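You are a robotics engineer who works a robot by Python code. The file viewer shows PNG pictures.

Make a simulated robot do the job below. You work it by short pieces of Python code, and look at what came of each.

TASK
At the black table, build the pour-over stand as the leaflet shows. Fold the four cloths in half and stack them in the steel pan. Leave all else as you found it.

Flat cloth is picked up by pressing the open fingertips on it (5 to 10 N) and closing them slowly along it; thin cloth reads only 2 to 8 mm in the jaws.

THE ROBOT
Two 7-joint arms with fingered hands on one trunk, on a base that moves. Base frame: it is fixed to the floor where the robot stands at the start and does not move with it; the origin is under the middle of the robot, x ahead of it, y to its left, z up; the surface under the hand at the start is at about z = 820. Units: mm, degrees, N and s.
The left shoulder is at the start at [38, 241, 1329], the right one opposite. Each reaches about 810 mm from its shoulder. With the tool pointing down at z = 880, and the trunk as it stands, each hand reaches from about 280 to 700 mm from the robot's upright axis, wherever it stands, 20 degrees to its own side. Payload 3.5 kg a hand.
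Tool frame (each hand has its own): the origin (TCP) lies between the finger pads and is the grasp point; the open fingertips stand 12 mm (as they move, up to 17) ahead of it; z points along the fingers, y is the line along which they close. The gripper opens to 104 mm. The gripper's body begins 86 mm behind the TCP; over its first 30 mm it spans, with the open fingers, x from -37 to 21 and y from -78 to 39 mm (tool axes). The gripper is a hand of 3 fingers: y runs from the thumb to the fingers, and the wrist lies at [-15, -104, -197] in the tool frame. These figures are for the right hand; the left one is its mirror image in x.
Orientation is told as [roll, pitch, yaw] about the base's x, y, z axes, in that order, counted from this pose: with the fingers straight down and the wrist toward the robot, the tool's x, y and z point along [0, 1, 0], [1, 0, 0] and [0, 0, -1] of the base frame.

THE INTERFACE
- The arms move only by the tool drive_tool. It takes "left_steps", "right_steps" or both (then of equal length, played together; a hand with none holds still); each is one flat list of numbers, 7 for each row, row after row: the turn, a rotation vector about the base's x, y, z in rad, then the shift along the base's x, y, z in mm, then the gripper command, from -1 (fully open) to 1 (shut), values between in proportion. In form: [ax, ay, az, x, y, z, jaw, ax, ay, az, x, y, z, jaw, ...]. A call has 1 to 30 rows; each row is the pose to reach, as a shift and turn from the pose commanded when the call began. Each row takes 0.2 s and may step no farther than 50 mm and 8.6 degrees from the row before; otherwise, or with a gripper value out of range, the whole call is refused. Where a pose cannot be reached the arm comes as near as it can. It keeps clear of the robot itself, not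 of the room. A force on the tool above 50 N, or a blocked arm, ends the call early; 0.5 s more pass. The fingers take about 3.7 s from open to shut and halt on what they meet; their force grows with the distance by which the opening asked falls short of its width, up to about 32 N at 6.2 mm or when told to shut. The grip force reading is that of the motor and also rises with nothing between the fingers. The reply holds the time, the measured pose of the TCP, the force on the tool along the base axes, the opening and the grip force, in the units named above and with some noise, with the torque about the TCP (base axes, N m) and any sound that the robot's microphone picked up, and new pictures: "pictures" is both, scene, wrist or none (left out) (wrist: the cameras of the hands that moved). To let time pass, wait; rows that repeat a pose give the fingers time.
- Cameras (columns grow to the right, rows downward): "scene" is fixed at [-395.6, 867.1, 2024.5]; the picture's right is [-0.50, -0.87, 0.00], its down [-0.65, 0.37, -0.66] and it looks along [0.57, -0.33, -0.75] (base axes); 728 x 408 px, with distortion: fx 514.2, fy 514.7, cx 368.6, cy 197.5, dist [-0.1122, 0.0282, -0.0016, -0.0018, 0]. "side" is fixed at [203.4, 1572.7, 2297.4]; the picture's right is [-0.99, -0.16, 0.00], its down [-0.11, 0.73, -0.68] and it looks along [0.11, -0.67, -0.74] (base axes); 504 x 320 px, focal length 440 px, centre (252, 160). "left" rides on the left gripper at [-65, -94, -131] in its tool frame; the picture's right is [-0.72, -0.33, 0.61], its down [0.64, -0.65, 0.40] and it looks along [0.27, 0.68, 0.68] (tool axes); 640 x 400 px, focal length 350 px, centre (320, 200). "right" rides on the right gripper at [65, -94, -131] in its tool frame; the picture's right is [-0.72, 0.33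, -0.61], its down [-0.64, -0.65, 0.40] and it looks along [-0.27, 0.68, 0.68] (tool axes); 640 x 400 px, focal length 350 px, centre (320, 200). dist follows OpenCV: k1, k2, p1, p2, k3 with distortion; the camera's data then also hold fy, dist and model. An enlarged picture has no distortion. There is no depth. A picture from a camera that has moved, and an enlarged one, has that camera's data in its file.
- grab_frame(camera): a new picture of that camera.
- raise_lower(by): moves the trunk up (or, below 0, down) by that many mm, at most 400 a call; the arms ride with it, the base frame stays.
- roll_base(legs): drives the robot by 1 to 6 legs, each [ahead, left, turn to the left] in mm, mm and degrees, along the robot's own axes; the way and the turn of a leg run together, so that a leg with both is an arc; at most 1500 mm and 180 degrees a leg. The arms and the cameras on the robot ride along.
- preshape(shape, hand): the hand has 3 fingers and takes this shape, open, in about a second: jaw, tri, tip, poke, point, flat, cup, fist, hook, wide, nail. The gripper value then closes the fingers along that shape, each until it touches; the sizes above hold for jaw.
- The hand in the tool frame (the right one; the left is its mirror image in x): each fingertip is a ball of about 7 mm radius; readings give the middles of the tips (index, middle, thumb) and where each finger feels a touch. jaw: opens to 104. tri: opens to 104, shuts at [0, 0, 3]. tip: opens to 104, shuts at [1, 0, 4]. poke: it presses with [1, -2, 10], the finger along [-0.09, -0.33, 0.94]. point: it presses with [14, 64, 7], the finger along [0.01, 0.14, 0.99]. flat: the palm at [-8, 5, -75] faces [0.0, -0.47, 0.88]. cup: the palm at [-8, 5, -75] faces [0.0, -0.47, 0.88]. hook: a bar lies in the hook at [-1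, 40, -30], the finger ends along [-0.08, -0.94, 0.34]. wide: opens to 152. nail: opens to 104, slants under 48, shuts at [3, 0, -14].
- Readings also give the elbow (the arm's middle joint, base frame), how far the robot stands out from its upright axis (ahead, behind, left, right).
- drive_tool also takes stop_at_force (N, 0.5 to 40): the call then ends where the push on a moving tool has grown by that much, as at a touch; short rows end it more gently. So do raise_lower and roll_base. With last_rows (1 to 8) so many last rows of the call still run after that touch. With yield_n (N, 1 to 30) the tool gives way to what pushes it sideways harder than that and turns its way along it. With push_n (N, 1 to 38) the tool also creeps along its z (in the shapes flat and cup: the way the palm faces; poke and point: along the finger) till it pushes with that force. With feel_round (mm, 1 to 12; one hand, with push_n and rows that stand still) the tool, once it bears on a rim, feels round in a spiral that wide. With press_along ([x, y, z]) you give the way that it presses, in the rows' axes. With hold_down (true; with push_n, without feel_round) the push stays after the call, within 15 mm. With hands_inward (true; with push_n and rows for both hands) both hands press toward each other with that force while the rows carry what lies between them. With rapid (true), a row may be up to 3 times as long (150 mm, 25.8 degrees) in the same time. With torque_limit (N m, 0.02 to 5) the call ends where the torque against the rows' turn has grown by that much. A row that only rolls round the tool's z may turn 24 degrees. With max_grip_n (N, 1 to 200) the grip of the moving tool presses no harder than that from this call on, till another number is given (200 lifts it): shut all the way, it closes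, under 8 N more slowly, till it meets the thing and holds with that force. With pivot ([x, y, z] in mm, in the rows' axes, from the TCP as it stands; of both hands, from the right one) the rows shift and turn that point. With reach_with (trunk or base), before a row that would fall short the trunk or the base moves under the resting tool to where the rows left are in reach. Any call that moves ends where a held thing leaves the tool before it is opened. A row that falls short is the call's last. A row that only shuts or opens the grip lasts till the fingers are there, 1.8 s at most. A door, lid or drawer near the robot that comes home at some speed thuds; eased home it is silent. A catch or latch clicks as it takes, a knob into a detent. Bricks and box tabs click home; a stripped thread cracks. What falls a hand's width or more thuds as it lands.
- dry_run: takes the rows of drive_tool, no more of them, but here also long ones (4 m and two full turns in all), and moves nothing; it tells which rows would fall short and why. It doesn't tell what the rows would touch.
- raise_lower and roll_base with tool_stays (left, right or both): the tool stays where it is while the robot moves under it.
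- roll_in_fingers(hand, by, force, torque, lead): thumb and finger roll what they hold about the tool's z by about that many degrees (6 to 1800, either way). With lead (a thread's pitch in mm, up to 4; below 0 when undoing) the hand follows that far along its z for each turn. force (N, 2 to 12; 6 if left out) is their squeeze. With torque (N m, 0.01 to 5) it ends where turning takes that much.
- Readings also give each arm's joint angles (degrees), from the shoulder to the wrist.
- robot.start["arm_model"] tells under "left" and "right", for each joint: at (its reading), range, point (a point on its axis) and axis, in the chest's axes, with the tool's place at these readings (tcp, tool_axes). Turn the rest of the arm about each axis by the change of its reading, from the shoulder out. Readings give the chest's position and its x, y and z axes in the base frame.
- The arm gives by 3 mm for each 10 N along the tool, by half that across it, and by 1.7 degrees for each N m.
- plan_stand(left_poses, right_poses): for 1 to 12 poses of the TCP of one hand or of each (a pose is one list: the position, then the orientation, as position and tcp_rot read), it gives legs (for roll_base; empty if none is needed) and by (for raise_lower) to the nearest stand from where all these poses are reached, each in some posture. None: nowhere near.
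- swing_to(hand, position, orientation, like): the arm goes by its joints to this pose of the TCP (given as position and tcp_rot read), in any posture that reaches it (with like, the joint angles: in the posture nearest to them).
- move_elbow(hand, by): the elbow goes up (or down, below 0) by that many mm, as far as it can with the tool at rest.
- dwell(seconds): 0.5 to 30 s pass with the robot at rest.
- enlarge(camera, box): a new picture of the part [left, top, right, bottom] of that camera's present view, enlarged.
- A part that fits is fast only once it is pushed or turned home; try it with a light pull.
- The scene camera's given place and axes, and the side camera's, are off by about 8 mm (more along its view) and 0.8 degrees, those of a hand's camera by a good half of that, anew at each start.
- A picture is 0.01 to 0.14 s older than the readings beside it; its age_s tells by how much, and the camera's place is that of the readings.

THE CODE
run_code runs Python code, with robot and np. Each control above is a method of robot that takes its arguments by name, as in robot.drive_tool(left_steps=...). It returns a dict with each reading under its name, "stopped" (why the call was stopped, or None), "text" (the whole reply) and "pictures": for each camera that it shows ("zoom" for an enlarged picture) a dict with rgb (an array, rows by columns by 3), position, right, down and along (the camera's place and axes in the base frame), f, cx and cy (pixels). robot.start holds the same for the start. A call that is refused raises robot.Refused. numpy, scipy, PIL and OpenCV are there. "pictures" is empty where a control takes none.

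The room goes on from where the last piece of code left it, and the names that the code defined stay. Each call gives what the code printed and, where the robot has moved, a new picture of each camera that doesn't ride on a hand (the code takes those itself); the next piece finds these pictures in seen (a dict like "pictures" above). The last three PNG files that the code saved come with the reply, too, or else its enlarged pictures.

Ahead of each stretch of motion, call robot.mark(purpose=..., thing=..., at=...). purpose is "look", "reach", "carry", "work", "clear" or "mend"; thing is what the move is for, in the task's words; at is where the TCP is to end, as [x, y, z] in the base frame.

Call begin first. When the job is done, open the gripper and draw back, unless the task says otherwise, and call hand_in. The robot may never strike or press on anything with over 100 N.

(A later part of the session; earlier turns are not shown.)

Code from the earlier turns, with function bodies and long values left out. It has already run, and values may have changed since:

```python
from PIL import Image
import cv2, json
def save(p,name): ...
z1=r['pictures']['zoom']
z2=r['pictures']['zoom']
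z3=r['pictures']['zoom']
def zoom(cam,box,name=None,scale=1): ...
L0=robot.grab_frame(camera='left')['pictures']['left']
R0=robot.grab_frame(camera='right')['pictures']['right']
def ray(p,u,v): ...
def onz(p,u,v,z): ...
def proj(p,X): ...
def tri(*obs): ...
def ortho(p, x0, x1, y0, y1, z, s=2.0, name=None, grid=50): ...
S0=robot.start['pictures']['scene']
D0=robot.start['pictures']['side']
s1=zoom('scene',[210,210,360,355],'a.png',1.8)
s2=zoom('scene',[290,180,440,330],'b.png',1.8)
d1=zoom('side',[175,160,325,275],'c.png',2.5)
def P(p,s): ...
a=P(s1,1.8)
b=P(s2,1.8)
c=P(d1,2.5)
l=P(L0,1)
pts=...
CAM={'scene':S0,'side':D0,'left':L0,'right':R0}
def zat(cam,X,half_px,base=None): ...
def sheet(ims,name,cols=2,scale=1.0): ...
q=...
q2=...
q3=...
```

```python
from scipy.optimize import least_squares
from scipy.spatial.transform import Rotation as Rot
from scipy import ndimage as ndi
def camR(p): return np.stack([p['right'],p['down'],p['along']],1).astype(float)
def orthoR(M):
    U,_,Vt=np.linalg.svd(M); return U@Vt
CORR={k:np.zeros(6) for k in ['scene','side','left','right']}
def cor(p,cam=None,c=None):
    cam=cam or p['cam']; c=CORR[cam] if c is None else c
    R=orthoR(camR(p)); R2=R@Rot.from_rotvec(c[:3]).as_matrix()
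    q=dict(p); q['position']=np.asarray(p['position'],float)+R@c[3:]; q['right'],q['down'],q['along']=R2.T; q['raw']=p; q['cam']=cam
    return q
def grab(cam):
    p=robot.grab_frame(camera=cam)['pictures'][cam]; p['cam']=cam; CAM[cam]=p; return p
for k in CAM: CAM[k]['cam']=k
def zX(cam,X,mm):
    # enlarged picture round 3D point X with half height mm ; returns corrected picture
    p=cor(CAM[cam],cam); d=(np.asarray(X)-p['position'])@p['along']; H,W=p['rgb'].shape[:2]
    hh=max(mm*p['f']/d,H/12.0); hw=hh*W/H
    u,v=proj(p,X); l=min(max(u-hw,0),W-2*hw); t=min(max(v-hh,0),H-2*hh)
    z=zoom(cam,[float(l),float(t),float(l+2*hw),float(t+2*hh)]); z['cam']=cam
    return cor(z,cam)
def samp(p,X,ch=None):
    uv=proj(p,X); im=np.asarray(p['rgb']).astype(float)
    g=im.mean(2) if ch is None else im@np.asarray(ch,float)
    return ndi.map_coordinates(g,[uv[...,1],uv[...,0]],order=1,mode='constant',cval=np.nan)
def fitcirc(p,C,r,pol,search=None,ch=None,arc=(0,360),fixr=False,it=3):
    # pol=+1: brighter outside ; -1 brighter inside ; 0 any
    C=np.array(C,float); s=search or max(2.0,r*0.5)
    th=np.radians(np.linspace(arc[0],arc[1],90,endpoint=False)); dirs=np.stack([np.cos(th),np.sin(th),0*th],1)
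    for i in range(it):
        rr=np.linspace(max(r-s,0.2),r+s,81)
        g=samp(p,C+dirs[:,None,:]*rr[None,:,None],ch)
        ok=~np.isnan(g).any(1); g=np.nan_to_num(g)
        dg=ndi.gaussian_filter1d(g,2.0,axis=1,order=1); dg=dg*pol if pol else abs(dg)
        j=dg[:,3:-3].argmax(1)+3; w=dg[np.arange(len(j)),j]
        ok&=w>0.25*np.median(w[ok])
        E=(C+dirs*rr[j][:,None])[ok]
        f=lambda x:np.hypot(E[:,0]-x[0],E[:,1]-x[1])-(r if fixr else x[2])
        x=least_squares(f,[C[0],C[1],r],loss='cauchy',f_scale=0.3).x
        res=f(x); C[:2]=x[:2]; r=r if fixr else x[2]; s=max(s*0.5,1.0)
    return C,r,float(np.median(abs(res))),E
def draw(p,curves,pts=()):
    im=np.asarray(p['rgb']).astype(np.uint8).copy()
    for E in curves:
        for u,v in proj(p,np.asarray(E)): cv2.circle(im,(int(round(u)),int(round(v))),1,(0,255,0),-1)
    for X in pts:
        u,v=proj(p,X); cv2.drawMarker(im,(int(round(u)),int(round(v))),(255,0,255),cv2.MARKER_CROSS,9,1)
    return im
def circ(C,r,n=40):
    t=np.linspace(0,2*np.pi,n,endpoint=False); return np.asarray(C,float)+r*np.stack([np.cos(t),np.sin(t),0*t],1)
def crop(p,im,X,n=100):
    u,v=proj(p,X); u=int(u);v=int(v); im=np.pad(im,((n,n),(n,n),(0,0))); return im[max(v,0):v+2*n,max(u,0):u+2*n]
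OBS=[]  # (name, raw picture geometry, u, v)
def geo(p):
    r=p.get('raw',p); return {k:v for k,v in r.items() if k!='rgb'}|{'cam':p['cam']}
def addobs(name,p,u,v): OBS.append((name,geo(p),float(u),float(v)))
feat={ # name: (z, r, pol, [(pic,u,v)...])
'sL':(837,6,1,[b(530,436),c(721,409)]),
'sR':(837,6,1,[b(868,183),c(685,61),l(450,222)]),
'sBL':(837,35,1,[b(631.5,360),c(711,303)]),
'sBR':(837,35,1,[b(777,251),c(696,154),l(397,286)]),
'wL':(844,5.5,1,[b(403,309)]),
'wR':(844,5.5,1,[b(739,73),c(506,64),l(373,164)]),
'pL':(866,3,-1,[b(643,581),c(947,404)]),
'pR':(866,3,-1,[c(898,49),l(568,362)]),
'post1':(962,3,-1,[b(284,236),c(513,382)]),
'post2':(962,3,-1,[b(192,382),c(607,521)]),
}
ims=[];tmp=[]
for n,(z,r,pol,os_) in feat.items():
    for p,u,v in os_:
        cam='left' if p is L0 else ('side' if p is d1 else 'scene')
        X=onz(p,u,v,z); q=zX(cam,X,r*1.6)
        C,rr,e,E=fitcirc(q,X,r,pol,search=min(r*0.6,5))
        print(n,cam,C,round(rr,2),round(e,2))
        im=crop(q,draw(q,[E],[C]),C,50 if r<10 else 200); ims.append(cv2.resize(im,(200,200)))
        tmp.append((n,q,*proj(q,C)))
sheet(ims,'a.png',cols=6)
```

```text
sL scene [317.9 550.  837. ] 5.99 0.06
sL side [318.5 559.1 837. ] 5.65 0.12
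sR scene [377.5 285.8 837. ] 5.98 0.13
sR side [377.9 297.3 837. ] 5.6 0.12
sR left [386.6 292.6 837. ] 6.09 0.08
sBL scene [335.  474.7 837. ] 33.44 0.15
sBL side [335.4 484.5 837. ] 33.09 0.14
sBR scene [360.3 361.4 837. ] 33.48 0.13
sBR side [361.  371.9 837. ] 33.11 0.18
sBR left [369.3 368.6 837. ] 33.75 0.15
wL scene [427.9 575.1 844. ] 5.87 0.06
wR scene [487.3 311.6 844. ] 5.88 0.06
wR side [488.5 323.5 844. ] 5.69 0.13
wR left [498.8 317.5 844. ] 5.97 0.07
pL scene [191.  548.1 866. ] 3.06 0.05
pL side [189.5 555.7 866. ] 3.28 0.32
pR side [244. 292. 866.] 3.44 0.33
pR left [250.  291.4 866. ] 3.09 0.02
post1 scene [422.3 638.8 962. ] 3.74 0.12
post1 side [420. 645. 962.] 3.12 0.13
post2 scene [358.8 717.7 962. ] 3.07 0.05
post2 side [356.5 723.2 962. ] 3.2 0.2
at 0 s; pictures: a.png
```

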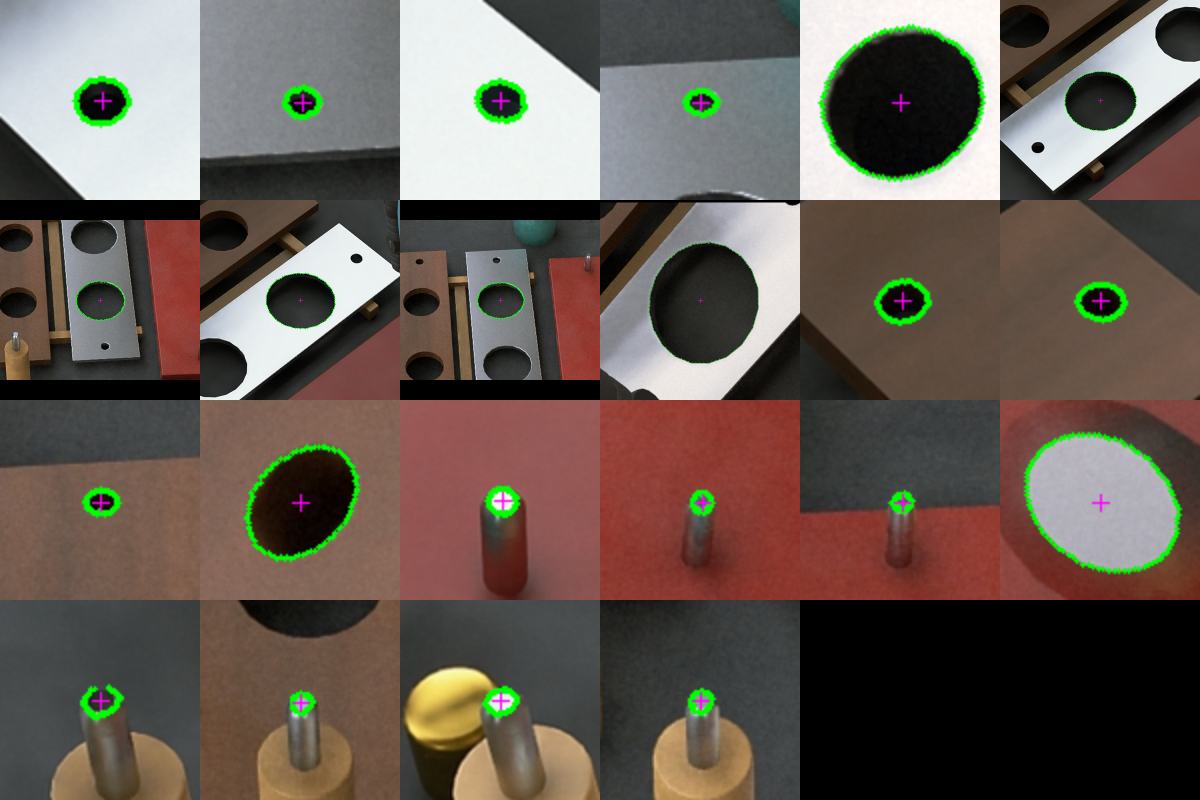

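```python
for n,q,u,v in tmp:
    if (n,q['cam']) in [('post1','scene')]: continue
    addobs(n,q,u,v)
s3=zoom('scene',[350,70,560,235],'a.png',1.8); s3['cam']='scene'
d2=zoom('side',[170,72,310,162],'b.png',2.5); d2['cam']='side'
r1=zoom('right',[0,20,400,400]); r1['cam']='right'; print(r1['f'],r1['cx'],r1['cy'])
l1=zoom('left',[300,0,640,160]); l1['cam']='left'
sheet([r1,l1],'c.png',cols=1,scale=1.5)
```

```text
368.9 336.8 189.5
at 0 s; pictures: a.png, b.png, c.png
```

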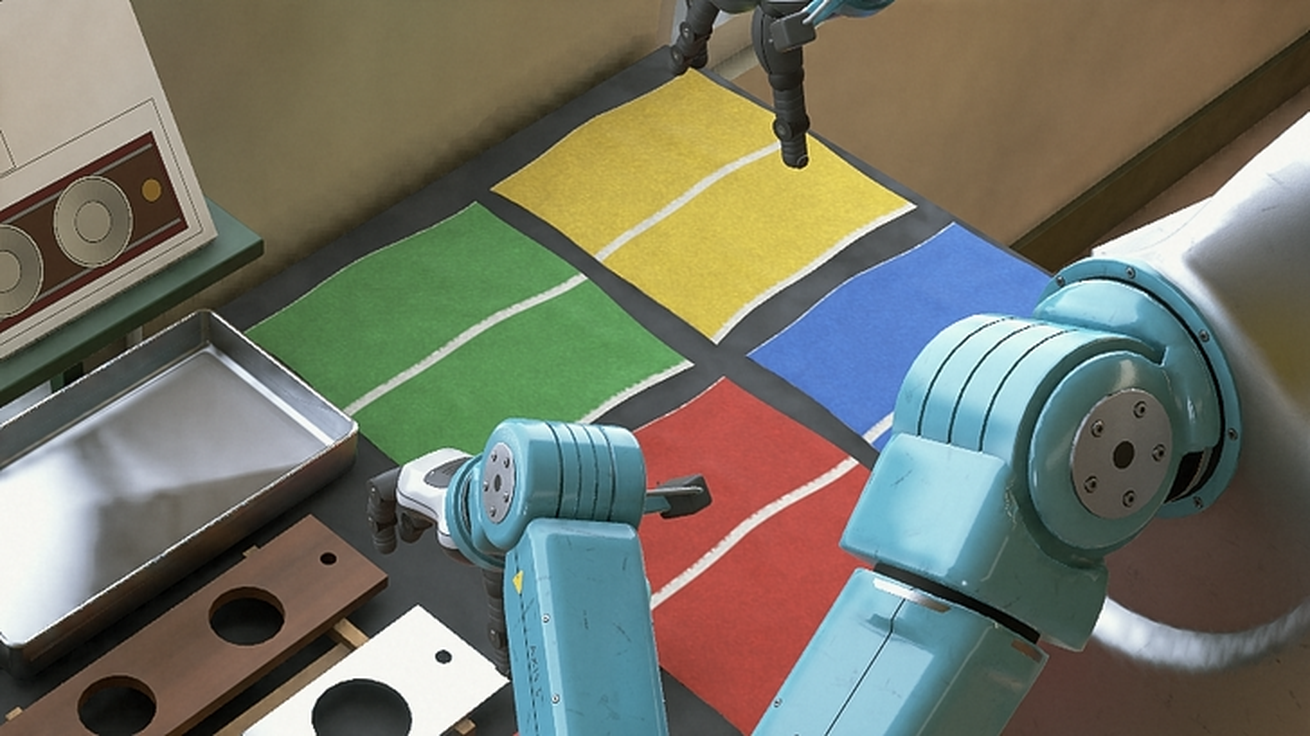

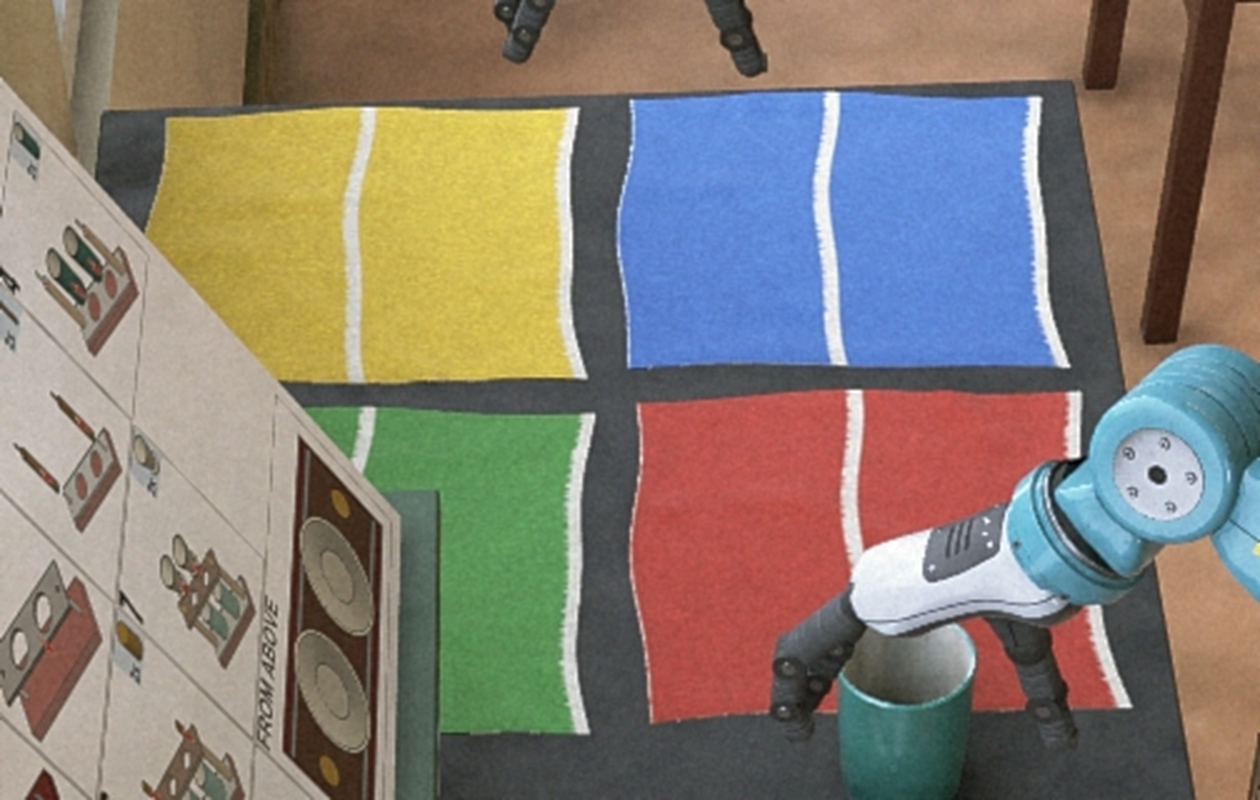

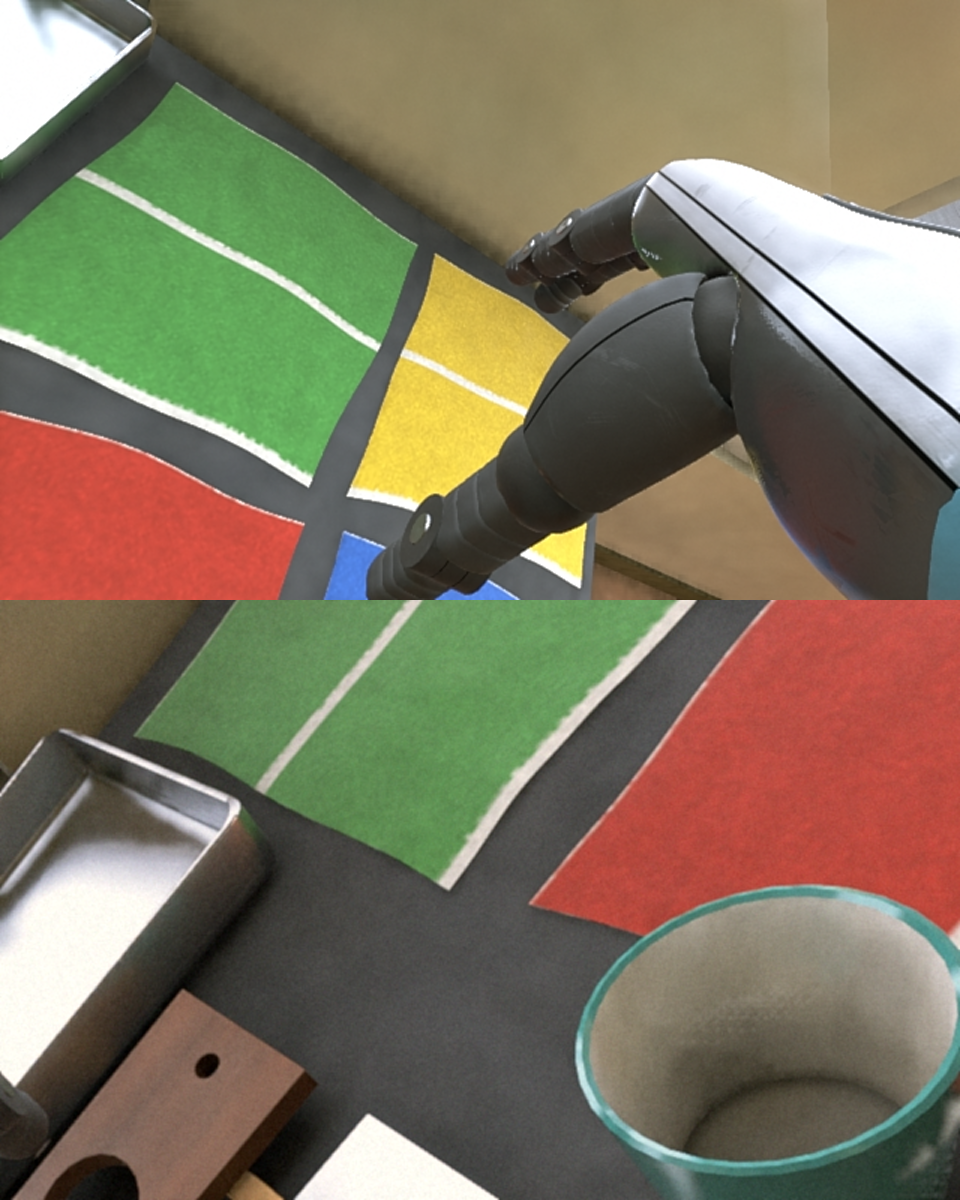

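```python
e=P(s3,1.8); f_=P(d2,2.5); g_=P(r1,1.5); h_=lambda u,v:P(l1,1.5)(u,v-600)
man={
'G_farL':[g_(176,82),h_(135,736)],
'G_farR':[e(475,201),g_(417,244)],
'G_nearR':[e(693,365),f_(595,414),g_(310,488)],
'G_nearL':[f_(589,734),h_(450,890)],
'R_farL':[f_(651,724),h_(529,904)],
'R_farR':[e(724,376),f_(638,404),g_(304,522)],
'Y_farL':[e(491,190),g_(435,254)],
'Y_nearL':[e(716,343),f_(587,378),g_(347,496)],
'Y_nearR':[e(917,206),f_(579,108),g_(581,588)],
'Y_farR':[e(692,67),f_(167,118)],
'B_farL':[e(746,356),f_(628,368),g_(343,531)],
'B_farR':[e(953,222),f_(631,100)],
}
SIG={}
for n,os_ in man.items():
    for p,u,v in os_: addobs(n,p,u,v)
    SIG[n]=0.5
s1['cam']=s2['cam']='scene'; d1['cam']='side'
for n in ['steel c far L','steel c near L','steel c far R','steel c near R','wood c far R','wood c near R','wood c near L','base c far L','base c near L']:
    for p,u,v in pts[n]: addobs(n,p,u,v)
    SIG[n]=0.8
def BA(verbose=True,extra=None):
    names=[n for n in dict.fromkeys(o[0] for o in OBS) if sum(o[0]==n for o in OBS)>1]
    obs=[o for o in OBS if o[0] in names]
    cams=['scene','side','left','right']
    X0=[tri(*[(cor(o[1]),o[2],o[3]) for o in obs if o[0]==n])[0] for n in names]
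    # per-stop pose noise of hand cameras
    keys=list(dict.fromkeys((o[1]['cam'],tuple(np.round(o[1]['position']/2))) for o in obs if o[1]['cam'] in('left','right')))
    def kk(o):
        if o[1]['cam'] not in('left','right'): return -1
        ds=[np.linalg.norm(np.array(k[1])*2-o[1]['position']) if k[0]==o[1]['cam'] else 1e9 for k in keys]
        return int(np.where(np.array(ds)<4)[0][0])
    oi=np.array([names.index(o[0]) for o in obs]); ci=np.array([cams.index(o[1]['cam']) for o in obs]); ki=np.array([kk(o) for o in obs])
    Rs=np.array([orthoR(camR(o[1])) for o in obs]); Ps=np.array([o[1]['position'] for o in obs],float)
    ds=np.array([orthoR(camR(o[1])).T@ray(o[1],o[2],o[3])[1] for o in obs])
    sg=np.array([SIG.get(o[0],0.2)*(1.5 if o[1]['cam']=='side' else 1) for o in obs])
    nk=len(keys)
    prior=np.array([[np.radians(.6)]*3+[6,6,10]]*2+[[np.radians(.35)]*3+[3,3,4]]*2)
    kp=np.array([np.radians(.06)]*3+[.5]*3)
    def un(x): return x[:24].reshape(4,6),x[24:24+6*nk].reshape(nk,6),x[24+6*nk:].reshape(-1,3)
    def res(x,raw=False):
        C,K,X=un(x); c_=C[ci]+np.vstack([K,np.zeros(6)])[ki]
        o=Ps+np.einsum('nij,nj->ni',Rs,c_[:,3:]); d=np.einsum('nij,nj->ni',Rs,Rot.from_rotvec(c_[:,:3]).apply(ds))
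        r=np.cross(X[oi]-o,d)
        if raw: return np.linalg.norm(r,axis=1)
        ex=extra(dict(zip(names,X))) if extra else []
        return np.concatenate([(r/sg[:,None]).ravel(),(C/prior).ravel(),(K/kp).ravel(),ex])
    x0=np.concatenate([np.concatenate([CORR[k] for k in cams]),np.zeros(6*nk),np.ravel(X0)])
    sol=least_squares(res,x0,x_scale='jac',loss='soft_l1',f_scale=2.0)
    C,K,X=un(sol.x)
    cov=np.linalg.pinv(sol.jac.T@sol.jac); sd=np.sqrt(np.diag(cov))
    for k,c_ in zip(cams,C): CORR[k]=c_.copy()
    rr=res(sol.x,True)
    if verbose:
        for k,c_ in zip(cams,C): print(k,np.round(np.degrees(c_[:3]),2).tolist(),c_[3:])
        for i,n in enumerate(names): print(n,X[i],'sd',un(sd)[2][i],np.round(rr[oi==i],1))
    return dict(zip(names,X))
def extra(X):
    o=[]
    for grp,s in [(['sL','sR','sBL','sBR','steel c far L','steel c near L','steel c far R','steel c near R'],0.3),(['wL','wR','wood c far R','wood c near R','wood c near L'],0.3),(['pL','pR'],0.1),(['post1','post2'],0.2),([n for n in man],0.8)]:
        z=np.array([X[n][2] for n in grp if n in X])
        if len(z): o+=list((z-z.mean())/s)
    o.append((np.mean([X[n][2] for n in man])-822)/4)
    return o
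F=BA(extra=extra)
```

```text
scene [0.01, -0.47, 0.29] [ 1.9 -2.3  2.5]
side [0.16, -0.11, 0.33] [-1.6  1.9  2.8]
left [-0.28, -0.09, 0.19] [0.4 1.1 3.4]
right [-0.04, 0.16, -0.24] [ 1.7 -0.2 -5.2]
sL [325.  557.8 839.3] sd [3.  2.6 2.7] [0.1 0.2]
sR [383.7 295.3 839.3] sd [2.9 2.4 2.7] [0.1 0.1 0.1]
sBL [341.8 483.  839.3] sd [2.9 2.5 2.7] [0.  0.1]
sBR [367.  370.1 839.1] sd [2.9 2.4 2.7] [0.1 0.1 0.1]
wR [494.4 320.  845.2] sd [3.1 2.5 2.6] [0.1 0.2 0. ]
pL [196.4 556.6 870.9] sd [2.9 2.5 2.8] [0.1 0.3]
pR [249.6 293.7 870.9] sd [2.8 2.3 2.8] [0.1 0.1]
post2 [362.2 724.9 969.5] sd [3.  2.9 2.6] [0.  0.1]
G_farL [749.3 245.7 821. ] sd [4.2 3.1 2.8] [0. 0.]
G_farR [790.8   2.  821.5] sd [4.3 3.4 2.8] [0.4 0.3]
G_nearR [542.6 -37.6 820.4] sd [3.4 3.2 2.8] [1.1 0.2 1.2]
G_nearL [501.7 207.5 821.1] sd [3.2 2.7 2.8] [0.2 0.1]
R_farL [471.3 194.9 820.9] sd [3.2 2.7 2.8] [0.6 0.2]
R_farR [520.5 -48.4 821.2] sd [3.4 3.1 2.8] [0.6 0.7 0.8]
Y_farL [797.2 -18.7 820.8] sd [4.3 3.4 2.8] [0.3 0.2]
Y_nearL [552.2 -65.9 821.3] sd [3.5 3.2 2.8] [0.5 0.2 0.4]
Y_nearR [ 601.3 -309.2  821.1] sd [3.9 4.2 2.8] [0.2 0.1 0.1]
Y_farR [ 848.2 -264.1  820.9] sd [4.6 4.4 2.9] [0.2 0.6]
B_farL [530.1 -77.1 821. ] sd [3.4 3.2 2.8] [0.5 0.6 0.4]
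B_farR [ 571.1 -321.5  821. ] sd [3.9 4.2 2.8] [0.1 0.1]
steel c far L [364.2 586.6 839.2] sd [3.2 2.8 2.7] [0.4 0.9]
steel c near L [277.4 567.3 839.2] sd [3.  2.7 2.7] [0.  0.1]
steel c far R [431.6 285.8 839.2] sd [3.1 2.5 2.7] [0.1 0.4 0.2]
steel c near R [344.8 267.3 839.2] sd [2.9 2.5 2.7] [0.8 0.9 0.6]
wood c far R [537.1 309.3 845.3] sd [3.3 2.6 2.7] [0.7 0.9 0.7]
wood c near R [459.6 292.6 845.2] sd [3.1 2.6 2.7] [0.7 1.2 1.7]
wood c near L [393.6 592.5 845.2] sd [3.1 2.8 2.7] [0.3 0.5]
base c far L [244.9 590.2 836.6] sd [3.2 2.8 3.6] [0.  0.1]
base c near L [139.1 567.7 835.6] sd [3.2 2.8 3.8] [0.2 0.3]
at 0 s; pictures: none, as the robot has not moved
```

```python
TH=np.radians(12.5); U=np.array([np.cos(TH),np.sin(TH),0]); V=np.array([-np.sin(TH),np.cos(TH),0]); Z=np.array([0,0,1.])
def T(X): X=np.asarray(X,float); return np.stack([X@U,X@V,X@Z],-1)
def W(u,v,z): return u*U+v*V+z*Z
def ctri(*obs): return tri(*[(cor(geo(p)),u,v) for p,u,v in obs])
z1['cam']=z2['cam']='scene'; z3['cam']='side'
print('shelf FL',*[T(x) if i==0 else x for i,x in enumerate(ctri(a(300,14),c(402,484)))])
print('shelf FR',*[T(x) if i==0 else x for i,x in enumerate(ctri(e(262,240),f_(438,491)))])
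print('leaflet BL',*[T(x) if i==0 else x for i,x in enumerate(ctri((z1,288,397),c(361,418)))])
print('leaflet BR',*[T(x) if i==0 else x for i,x in enumerate(ctri(e(217,238),f_(398,514)))])
print('leaflet TL',*[T(x) if i==0 else x for i,x in enumerate(ctri((z1,157,149),(z3,132,143)))])
print('leaflet TR',*[T(x) if i==0 else x for i,x in enumerate(ctri((z1,482,10),(z3,152,9)))])
print('pan rim nearR',*[T(x) if i==0 else x for i,x in enumerate(ctri(e(357,428),h_(237,802)))])
print('pan rim farR',*[T(x) if i==0 else x for i,x in enumerate(ctri(e(203,309),h_(60,730),g_(154,24)))])
for nm,o in [('table nearL',c(1131,778)),('table nearR',f_(1072,80)),('table farR',f_(103,111)),('table farL',a(218,120))]:
    print(nm,T(onz(cor(geo(o[0])),o[1],o[2],820)))
for nm,o in [('pan nearL',b(395,171)),('pan farL',b(229,20))]:
    print(nm,[T(onz(cor(geo(o[0])),o[1],o[2],z)) for z in (855,860,865)])
for n in F: print(n,T(F[n]))
ims=[]
def multi(name,X,r,pol,cams,ch=None,search=None,show=True,add=False,**kw):
    os_=[];out=[]
    for cam in cams:
        q=zX(cam,X,r*1.5+3)
        C,rr,e_,E=fitcirc(q,X,r,pol,search=search or min(r*0.5,3),ch=ch,**kw)
        os_.append((q,*proj(q,C))); out.append((cam,np.round(C,1).tolist(),round(rr,2),round(e_,2)))
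        if add: addobs(name,q,*proj(q,C))
        d=(np.asarray(X)-q['position'])@q['along']; n=int((r*1.5+3)*q['f']/d)
        if show: ims.append(cv2.resize(crop(q,draw(q,[E],[C]),C,n),(300,300)))
    print(name,out)
    if len(os_)>1:
        Xt,rs=tri(*os_); print('   ->',Xt,rs,'T',T(Xt)); return Xt
    return C
G={}
G['drip1']=multi('drip1',ctri(*pts['drip1 rim'])[0],47,-1,['scene','side'])
G['drip2']=multi('drip2',ctri(*pts['drip2 rim'])[0],47,-1,['scene','side'])
G['cup1']=multi('cup1',ctri(*pts['cup1 rim'])[0],35,-1,['scene','side'],ch=[0,1,0])
X=onz(cor(L0),578,149,G['cup1'][2]); print(X)
G['cup2']=multi('cup2',X,35,-1,['left'],ch=[0,1,0],search=5)
G['cap1']=multi('cap1',ctri(*pts['cap1 top'])[0],11,-1,['scene','side'],ch=[1,1,-1])
X=onz(cor(geo(s2)),*b(165,105)[1:],G['cap1'][2]); 
G['cap2']=multi('cap2',X,11,-1,['scene'],ch=[1,1,-1])
print({k:T(v) for k,v in G.items()})
sheet(ims,'a.png',cols=4)
```

```text
shelf FL [ 606.9  696.6 1114.9] [0.8, 0.8]
shelf FR [ 596.4  223.7 1118.1] [0.2, 0.2]
leaflet BL [ 624.9  663.5 1120.9] [0.3, 0.3]
leaflet BR [ 613.3  244.8 1123.2] [1.3, 1.3]
leaflet TL [ 768.8  662.1 1383.9] [1.9, 1.9]
leaflet TR [ 757.7  245.5 1386.4] [0.2, 0.2]
pan rim nearR [622.2 110.2 859.9] [1.6, 1.6]
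pan rim farR [796.  106.1 854.7] [1.8, 1.7, 1.6]
table nearL [238.9 711.2 820. ]
table nearR [ 216.5 -439.6  820. ]
table farR [ 810.4 -451.4  820. ]
table farL [830.4 699.1 820. ]
pan nearL [array([630.2, 418. , 855. ]), array([626.6, 420.2, 860. ]), array([623.1, 422.4, 865. ])]
pan farL [array([800.2, 419.1, 855. ]), array([795.9, 421.2, 860. ]), array([791.6, 423.4, 865. ])]
sL [438.1 474.3 839.3]
sR [438.5 205.3 839.3]
sBL [438.2 397.6 839.3]
sBR [438.4 281.9 839.1]
wR [552.  205.4 845.2]
pL [312.2 501.  870.9]
pR [307.3 232.7 870.9]
post2 [510.5 629.4 969.5]
G_farL [784.7  77.7 821. ]
G_farR [ 772.4 -169.2  821.5]
G_nearR [ 521.6 -154.2  820.4]
G_nearL [534.8  94.  821.1]
R_farL [502.3  88.3 820.9]
R_farR [ 497.7 -159.9  821.2]
Y_farL [ 774.2 -190.8  820.8]
Y_nearL [ 524.9 -183.9  821.3]
Y_nearR [ 520.1 -432.   821.1]
Y_farR [ 770.9 -441.4  820.9]
B_farL [ 500.8 -190.   821. ]
B_farR [ 488.  -437.5  821. ]
steel c far L [482.6 493.9 839.2]
steel c near L [393.6 493.8 839.2]
steel c far R [483.2 185.6 839.2]
steel c near R [394.5 186.3 839.2]
wood c far R [591.3 185.7 845.3]
wood c near R [512.1 186.2 845.2]
wood c near L [512.5 493.3 845.2]
base c far L [366.9 523.2 836.6]
base c near L [258.7 524.1 835.6]
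drip1 [('scene', [536.7, 763.6, 889.9], np.float64(46.8), 0.09), ('side', [536.4, 763.3, 889.9], np.float64(46.73), 0.1)]
   -> [536.2 763.6 890.5] [0.0, 0.0] T [688.8 629.5 890.5]
drip2 [('scene', [283.9, 701.8, 889.6], np.float64(46.8), 0.07), ('side', [283.8, 701.4, 889.6], np.float64(46.76), 0.1)]
   -> [283.7 701.8 890. ] [0.1, 0.1] T [428.9 623.7 890. ]
cup1 [('scene', [167.5, 671.9, 904.3], np.float64(35.83), 0.06), ('side', [167.6, 671.6, 904.3], np.float64(35.78), 0.11)]
   -> [167.5 671.8 904.5] [0.2, 0.2] T [309.  619.7 904.5]
[334.3 206.4 904.5]
cup2 [('left', [338.8, 210.0, 904.5], np.float64(35.06), 0.15)]
cap1 [('scene', [455.2, 719.4, 847.6], np.float64(10.12), 0.24), ('side', [455.3, 720.8, 847.6], np.float64(11.43), 0.18)]
   -> [455.8 719.5 846.2] [0.5, 0.5] T [600.7 603.8 846.2]
cap2 [('scene', [651.3, 643.8, 846.2], np.float64(10.33), 0.21)]
{'drip1': array([688.8, 629.5, 890.5]), 'drip2': array([428.9, 623.7, 890. ]), 'cup1': array([309. , 619.7, 904.5]), 'cup2': array([376.2, 131.7, 904.5]), 'cap1': array([600.7, 603.8, 846.2]), 'cap2': array([775.2, 487.5, 846.2])}
at 0 s; pictures: a.png
```

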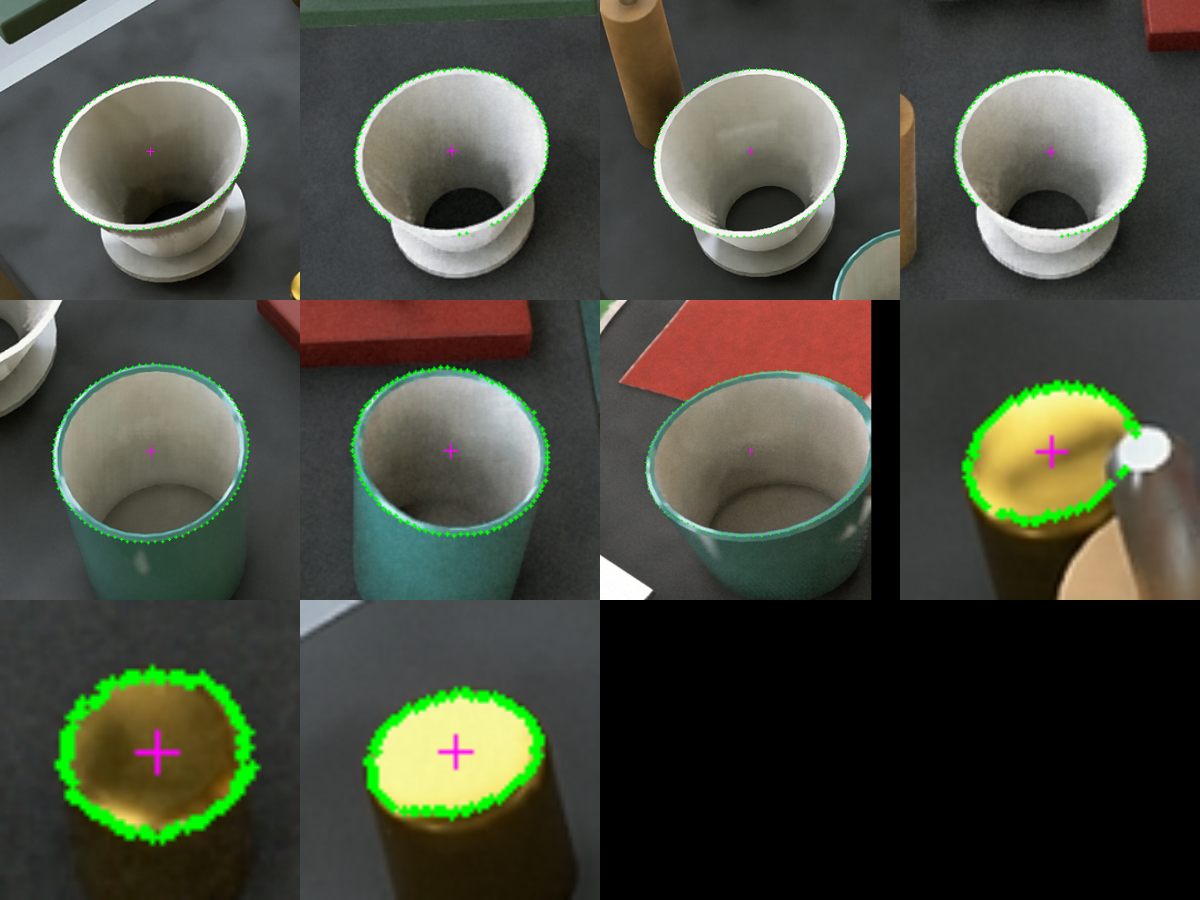

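```python
TH=np.radians(11.3); U=np.array([np.cos(TH),np.sin(TH),0]); V=np.array([-np.sin(TH),np.cos(TH),0]); THD=11.3
R00=np.array([[0,1,0],[1,0,0],[0,0,-1.]]).T
def Rrpy(r): return Rot.from_euler('xyz',r,degrees=True).as_matrix()@R00
def rpy(R): return Rot.from_matrix(R@R00.T).as_euler('xyz',degrees=True)
def Rt(yaw=0,roll=0,pitch=0): return Rrpy([roll,pitch,yaw+THD])   # table-relative
AM=robot.start['arm_model']
def fk(hand,q,pts=False):
    m=AM[hand]; R=np.eye(3); t=np.zeros(3); P_=[];A_=[]
    for i in range(7):
        ax=np.array(m['axis'][i]); ax=ax/np.linalg.norm(ax); p=np.array(m['point'][i])
        P_.append(R@p+t); A_.append(R@ax)
        Ri=Rot.from_rotvec(ax*np.radians(q[i]-m['at'][i])).as_matrix()
        t=t+R@(p-Ri@p); R=R@Ri
    return R@np.array(m['tcp'])+t, R@orthoR(np.array(m['tool_axes']).T), np.array(P_), np.array(A_)
def ik(hand,p,R,chest,q0,w=0.002,it=60):
    cp,cR=chest; p=cR.T@(np.asarray(p)-cp); R=cR.T@R; rg=np.array(AM[hand]['range']); lo=rg[:,0]+3; hi=rg[:,1]-2
    q=np.clip(np.array(q0,float),lo,hi)
    for k in range(it):
        x,Rx,P_,A_=fk(hand,q); er=np.concatenate([(p-x)/200,Rot.from_matrix(R@Rx.T).as_rotvec()])
        if np.linalg.norm(er)<1e-3: break
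        J=np.vstack([np.cross(A_,x-P_).T/200,A_.T])
        for _ in range(2):
            dq=J.T@np.linalg.solve(J@J.T+w*np.eye(6),er)
            bad=((q<=lo+1e-6)&(dq<0))|((q>=hi-1e-6)&(dq>0))
            if not bad.any(): break
            J[:,bad]=0
        dq=np.degrees(dq); dq*=min(1,20/max(abs(dq).max(),1e-9)); q=np.clip(q+dq,lo,hi)
    x,Rx,P_,A_=fk(hand,q)
    return q,np.linalg.norm(p-x),np.degrees(Rot.from_matrix(R@Rx.T).magnitude()),P_@cR.T+cp
def chest_at(u,v,z=1329.6,hd=0,bow=2.9):
    R=Rot.from_euler('xyz',[0,bow,THD+hd],degrees=True).as_matrix()
    return W(u,v,z-330)+R@np.array([0,0,330.]),R
for n in ['sL','sR','wR','pL','pR','post2']: print(n,T(F[n]))
print({k:T(v) for k,v in G.items()})
def pose(p,R): return [float(x) for x in p]+[float(x) for x in rpy(R)]
for nm,ps in {
 'cap2':[pose(G['cap2']-[0,0,10],Rt(50,-40))],
 'cap2+':[pose(G['cap2']-[0,0,10],Rt(50,-40)),pose(F['pL']+[0,0,0],Rt())],
 'all':[pose(W(445,331,836),Rt()),pose(W(317,360,840),Rt()),pose(W(566,527,925),Rt()),pose(W(317,226,980),Rt()),pose(G['cup1'],Rt()),pose(W(317,360,1060),Rt()),pose(W(559,330,840),Rt())],
 }.items():
    r=robot.plan_stand(left_poses=ps); print(nm,r['text'])
print(T(Rt(50,-40)[:,2]),T(Rt(50,-40)@[15,-104,-197]))
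```

```text
sL [428.  483.3 839.3]
sR [434.1 214.4 839.3]
wR [547.5 216.9 845.2]
pL [301.6 507.4 870.9]
pR [302.3 239.1 870.9]
post2 [497.2 639.9 969.5]
{'drip1': array([675.5, 643.8, 890.5]), 'drip2': array([415.7, 632.6, 890. ]), 'cup1': array([295.9, 626. , 904.5]), 'cup2': array([373.4, 139.5, 904.5]), 'cap1': array([588. , 616.3, 846.2]), 'cap2': array([764.8, 503.7, 846.2])}
cap2 legs: [[75.0, 75.0, 0.0]]
by: -200.0
cap2+ legs: [[75.0, 75.0, 0.0]]
by: -200.0
all legs: [[-150.0, 225.0, 0.0]]
by: -100.0
[ 0.5 -0.4 -0.8] [-172.7    9.1  141.3]
at 0 s; pictures: scene, side
```

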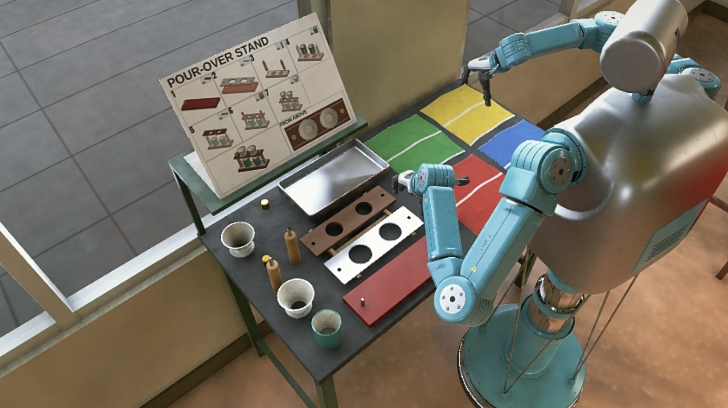

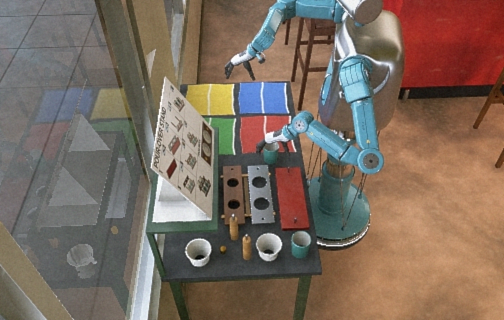

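```python
QL0=np.array(robot.start['left_joint angles']); QR0=np.array(robot.start['right_joint angles'])
seedsL=[QL0,np.array([30,40,-20,100,20,-70,30]),QR0,np.array([40,60,-40,90,20,-60,30])]
key={'steel':(W(431,349,836),Rt(1.3)),'steelpl':(W(302,373,845),Rt()),'steelhi':(W(302,373,900),Rt()),
'post1':(W(545,549,925),Rt()),'post2':(W(497,640,925),Rt()),'postL':(W(302,507,990),Rt()),'postR':(W(302,239,990),Rt()),
'cup1':(W(296,626,885),Rt()),'cup1hi':(W(302,520,1075),Rt()),'cupL':(W(302,431,905),Rt()),'cup2':(W(373,139,885),Rt()),
'wood':(W(545,351,840),Rt(1.3)),'woodhi':(W(302,373,1015),Rt()),'cap1':(W(588,616,836),Rt(50,-35)),'capR':(W(302,239,1020),Rt(20,-35)),'capL':(W(302,507,1020),Rt(20,-35)),
'drip2':(W(416,633,875),Rt()),'dripR':(W(302,315,1060),Rt()),'dripL':(W(302,431,1060),Rt()),'drip1':(W(675,644,875),Rt(50,-45)),'cap2':(W(765,504,836),Rt(50,-40))}
import time
t0=time.time()
for u0 in (-120,-80,-40):
  for v0 in (220,300,370):
    for zc in (1230,1330):
        ch=chest_at(u0,v0,zc); bad=[]
        for n,(p,R) in key.items():
            for s in seedsL[:2]:
                q,ep,er,PP=ik('left',p,R,ch,s,it=30)
                if ep<1 and er<0.5: break
            else: bad.append(f'{n}:{ep:.0f}')
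        print(u0,v0,zc,bad)
print(time.time()-t0)
```

```text
-120 220 1230 ['drip1:73', 'cap2:141']
-120 220 1330 ['wood:27', 'cap1:64', 'drip1:113', 'cap2:184']
-120 300 1230 ['wood:1', 'drip1:43', 'cap2:141']
-120 300 1330 ['cup2:38', 'wood:44', 'cap1:38', 'drip1:91', 'cap2:184']
-120 370 1230 ['cup2:100', 'wood:44', 'drip1:41', 'cap2:148']
-120 370 1330 ['cup2:111', 'wood:59', 'cap1:32', 'drip1:85', 'cap2:189']
-80 220 1230 ['drip1:41', 'cap2:105']
-80 220 1330 ['cap1:15', 'drip1:77', 'cap2:150']
-80 300 1230 ['capL:15', 'drip1:15', 'cap2:105']
-80 300 1330 ['cup2:2', 'wood:9', 'drip1:58', 'cap2:150']
-80 370 1230 ['cup2:93', 'capL:20', 'cap2:113']
-80 370 1330 ['cup2:112', 'wood:45', 'drip1:51', 'cap2:155']
-40 220 1230 ['postL:16', 'cup1hi:12', 'cupL:5', 'woodhi:15', 'capR:21', 'capL:14', 'dripR:1', 'dripL:19', 'cap2:68']
-40 220 1330 ['cup1hi:12', 'dripL:18', 'drip1:44', 'cap2:116']
-40 300 1230 ['postL:20', 'cup1hi:17', 'capL:34', 'dripL:9', 'cap2:68']
-40 300 1330 ['cup1hi:20', 'capL:9', 'dripL:7', 'drip1:22', 'cap2:121']
-40 370 1230 ['postL:11', 'cup1hi:11', 'cup2:87', 'capL:42', 'cap2:79']
-40 370 1330 ['cup1hi:13', 'cup2:107', 'wood:2', 'capL:15', 'drip1:17', 'cap2:116']
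3.515641212463379
at 0 s; pictures: none, as the robot has not moved
```

```python
ST=dict(robot.start)
def upd(r,quiet=False):
    global ST
    ST={k:v for k,v in r.items() if k!='pictures'}
    for k,p in (r.get('pictures') or {}).items():
        if k in CAM: p['cam']=k; CAM[k]=p
    if not quiet: status(r)
    return r
def status(r=None,hands=('left','right')):
    r=r or ST
    print('t=%.1f'%r['clock'],'stopped:',r.get('stopped'),'base',r.get('robot x, y, heading'),'chest',r.get('chest position'))
    for h in hands:
        if h+'_position' in r:
            o=np.array(r[h+'_tcp_rot'])-[0,0,THD]
            print(' ',h,'T',T(r[h+'_position']),'rpy',o,'F',T(r[h+'_contact_force']),'gap',r[h+'_finger_gap'],'gf',r[h+'_finger_force'],'elb',T(r[h+'_elbow']),'q',np.round(r[h+'_joint angles']))
    known=('clock','left_','right_','trunk travel','robot x','stands out','chest ')
    ex=[l for l in r['text'].split('\n') if l and (not l.startswith(known) or 'touch' in l)]
    if ex: print('  !',' | '.join(ex))
def leg_to(u,v,hd=0):
    x,y,h=ST['robot x, y, heading']; tgt=W(u,v,0)[:2]-[x,y]; th=np.radians(THD+hd-h); hr=np.radians(h)
    d=np.array([[np.cos(hr),np.sin(hr)],[-np.sin(hr),np.cos(hr)]])@tgt
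    if abs(th)>1e-4:
        M=np.array([[np.sin(th),-(1-np.cos(th))],[1-np.cos(th),np.sin(th)]])/th; d=np.linalg.solve(M,d)
    return [float(d[0]),float(d[1]),float(np.degrees(th))]
lg=leg_to(-72,260); print(lg)
robot.mark(purpose='reach',thing='steel plate of the pour-over stand',at=W(431,349,836).tolist())
r=upd(robot.roll_base(legs=[lg]))
print(r['text'])
L1=grab('left'); R1=grab('right'); sheet([L1,R1],'a.png')
```

```text
[-98.70738632690374, 251.98461979245604, 11.200000000000001]
t=2.2 stopped: None base [-125.3, 239.2, 11.1] chest [-105.1, 241.6, 1329.6]
  left T [ 238.8  601.8 1005.1] rpy [0. 0. 0.] F [-0.  -0.1 -0.1] gap 103.7 gf 0.0 elb [-118.2  715.  1135. ] q [-28.  44.  18. 142.  34. -74.  26.]
  right T [ 434.3  257.2 1104.9] rpy [-0.1  0.1 -0.1] F [-0.5  0.2 -0.5] gap 103.7 gf 0.2 elb [ 263.4  -29.2 1312. ] q [ 90.  14. -91.  96.  50. -84.  84.]
clock: 2.2
left_position: [116.3, 636.9, 1005.1]
left_tcp_rot: [0.0, 0.0, 11.3]
left_contact_force: [0.0, -0.1, -0.1]
left_ft_torque: [0.01, -0.02, 0.01]
left_finger_gap: 103.7
left_finger_force: 0.0
left_shape: jaw
left_fingertips: [[-6.6, 57.1, 3.3], [10.7, 58.0, 4.2], [0.4, -58.5, 2.1]]
left_joint angles: [-27.8, 44.3, 18.3, 142.3, 34.3, -74.3, 25.6]
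left_elbow: [-256.0, 678.0, 1135.0]
right_position: [375.5, 337.3, 1104.9]
right_tcp_rot: [-0.1, 0.1, 11.2]
right_contact_force: [-0.5, 0.1, -0.5]
right_ft_torque: [-0.01, -0.12, 0.0]
right_finger_gap: 103.7
right_finger_force: 0.2
right_shape: jaw
right_fingertips: [[6.4, 58.1, 2.7], [-11.2, 58.4, 3.8], [0.4, -59.4, 1.8]]
right_joint angles: [89.7, 14.2, -91.2, 96.1, 50.1, -84.0, 84.5]
right_elbow: [264.0, 23.0, 1312.0]
trunk travel left (down, up): [-424.0, 330.0]
robot x, y, heading: [-125.3, 239.2, 11.1]
stands out: [580.0, 240.0, 530.0, 340.0]
chest position: [-105.1, 241.6, 1329.6]
chest axes: [[0.9795, 0.1954, -0.0497], [-0.1957, 0.9807, -0.0004], [0.0487, 0.0101, 0.9988]]
at 2 s; pictures: scene, side, a.png
```

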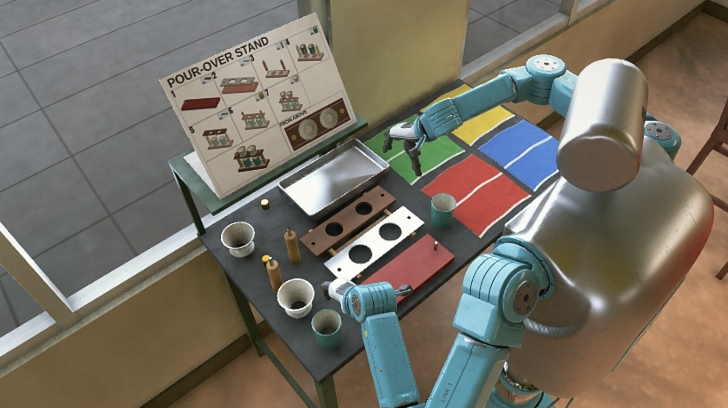

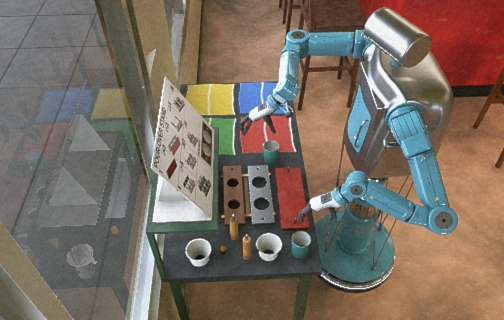

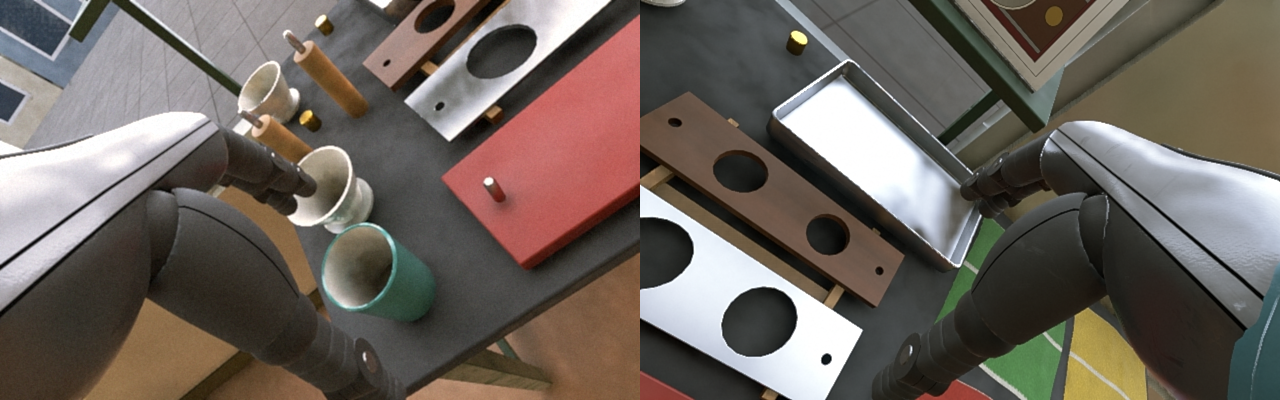

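```python
grab('scene'); grab('side')
F['wL']=onz(*[ (cor(o[1]),o[2],o[3]) for o in OBS if o[0]=='wL'][0],F['wR'][2])
F['post1']=ctri(*pts['post1 tip'])[0]
F['wBL']=F['wL']+(F['wR']-F['wL'])*76.5/269; F['wBR']=F['wR']+(F['wL']-F['wR'])*76.5/269
ims=[]
for n,r_,pol,cams in [('sL',6,1,['left']),('sBL',33.5,1,['left']),('sBR',33.5,1,['right']),('sR',6,1,['right']),('wL',6,1,['left','right']),('wR',6,1,['right']),
   ('wBL',26.5,1,['right','scene','side']),('wBR',26.5,1,['right','scene','side']),('pL',3,-1,['left']),('pR',3,-1,['scene']),('post1',3,-1,['left']),('post2',3,-1,['left'])]:
    multi(n,F[n],r_,pol,cams,search=(4 if r_>5 else 2.5))
sheet(ims,'a.png',cols=6,scale=0.75)
```

```text
sL [('left', [323.7, 558.2, 839.3], np.float64(5.86), 0.09)]
sBL [('left', [340.8, 483.1, 839.3], np.float64(33.3), 0.18)]
sBR [('right', [365.9, 370.4, 839.1], np.float64(33.28), 0.11)]
sR [('right', [382.5, 295.6, 839.3], np.float64(6.02), 0.06)]
wL [('left', [434.9, 582.8, 845.2], np.float64(5.84), 0.07), ('right', [434.8, 581.9, 845.2], np.float64(5.9), 0.1)]
   -> [435.3 582.6 844.7] [0.3, 0.3] T [541.  486.  844.7]
wR [('right', [492.8, 320.2, 845.2], np.float64(5.87), 0.07)]
wBL [('right', [451.4, 507.3, 845.2], np.float64(26.26), 0.09), ('scene', [452.6, 507.8, 845.2], np.float64(26.34), 0.1), ('side', [452.5, 507.5, 845.2], np.float64(26.22), 0.15)]
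   -> [452.3 507.5 845. ] [0.7, 0.5, 0.3] T [542.9 409.1 845. ]
wBR [('right', [476.3, 394.8, 845.2], np.float64(26.24), 0.1), ('scene', [477.6, 394.9, 845.2], np.float64(26.38), 0.09), ('side', [477.7, 394.8, 845.2], np.float64(26.21), 0.14)]
   -> [477.3 394.8 844.9] [0.8, 0.4, 0.4] T [545.4 293.6 844.9]
pL [('left', [194.8, 557.6, 870.9], np.float64(3.05), 0.02)]
pR [('scene', [249.6, 292.6, 870.9], np.float64(3.02), 0.05)]
post1 [('left', [425.8, 648.2, 967.8], np.float64(3.15), 0.09)]
post2 [('left', [362.5, 724.2, 969.5], np.float64(1.31), 0.19)]
at 2 s; pictures: a.png
```

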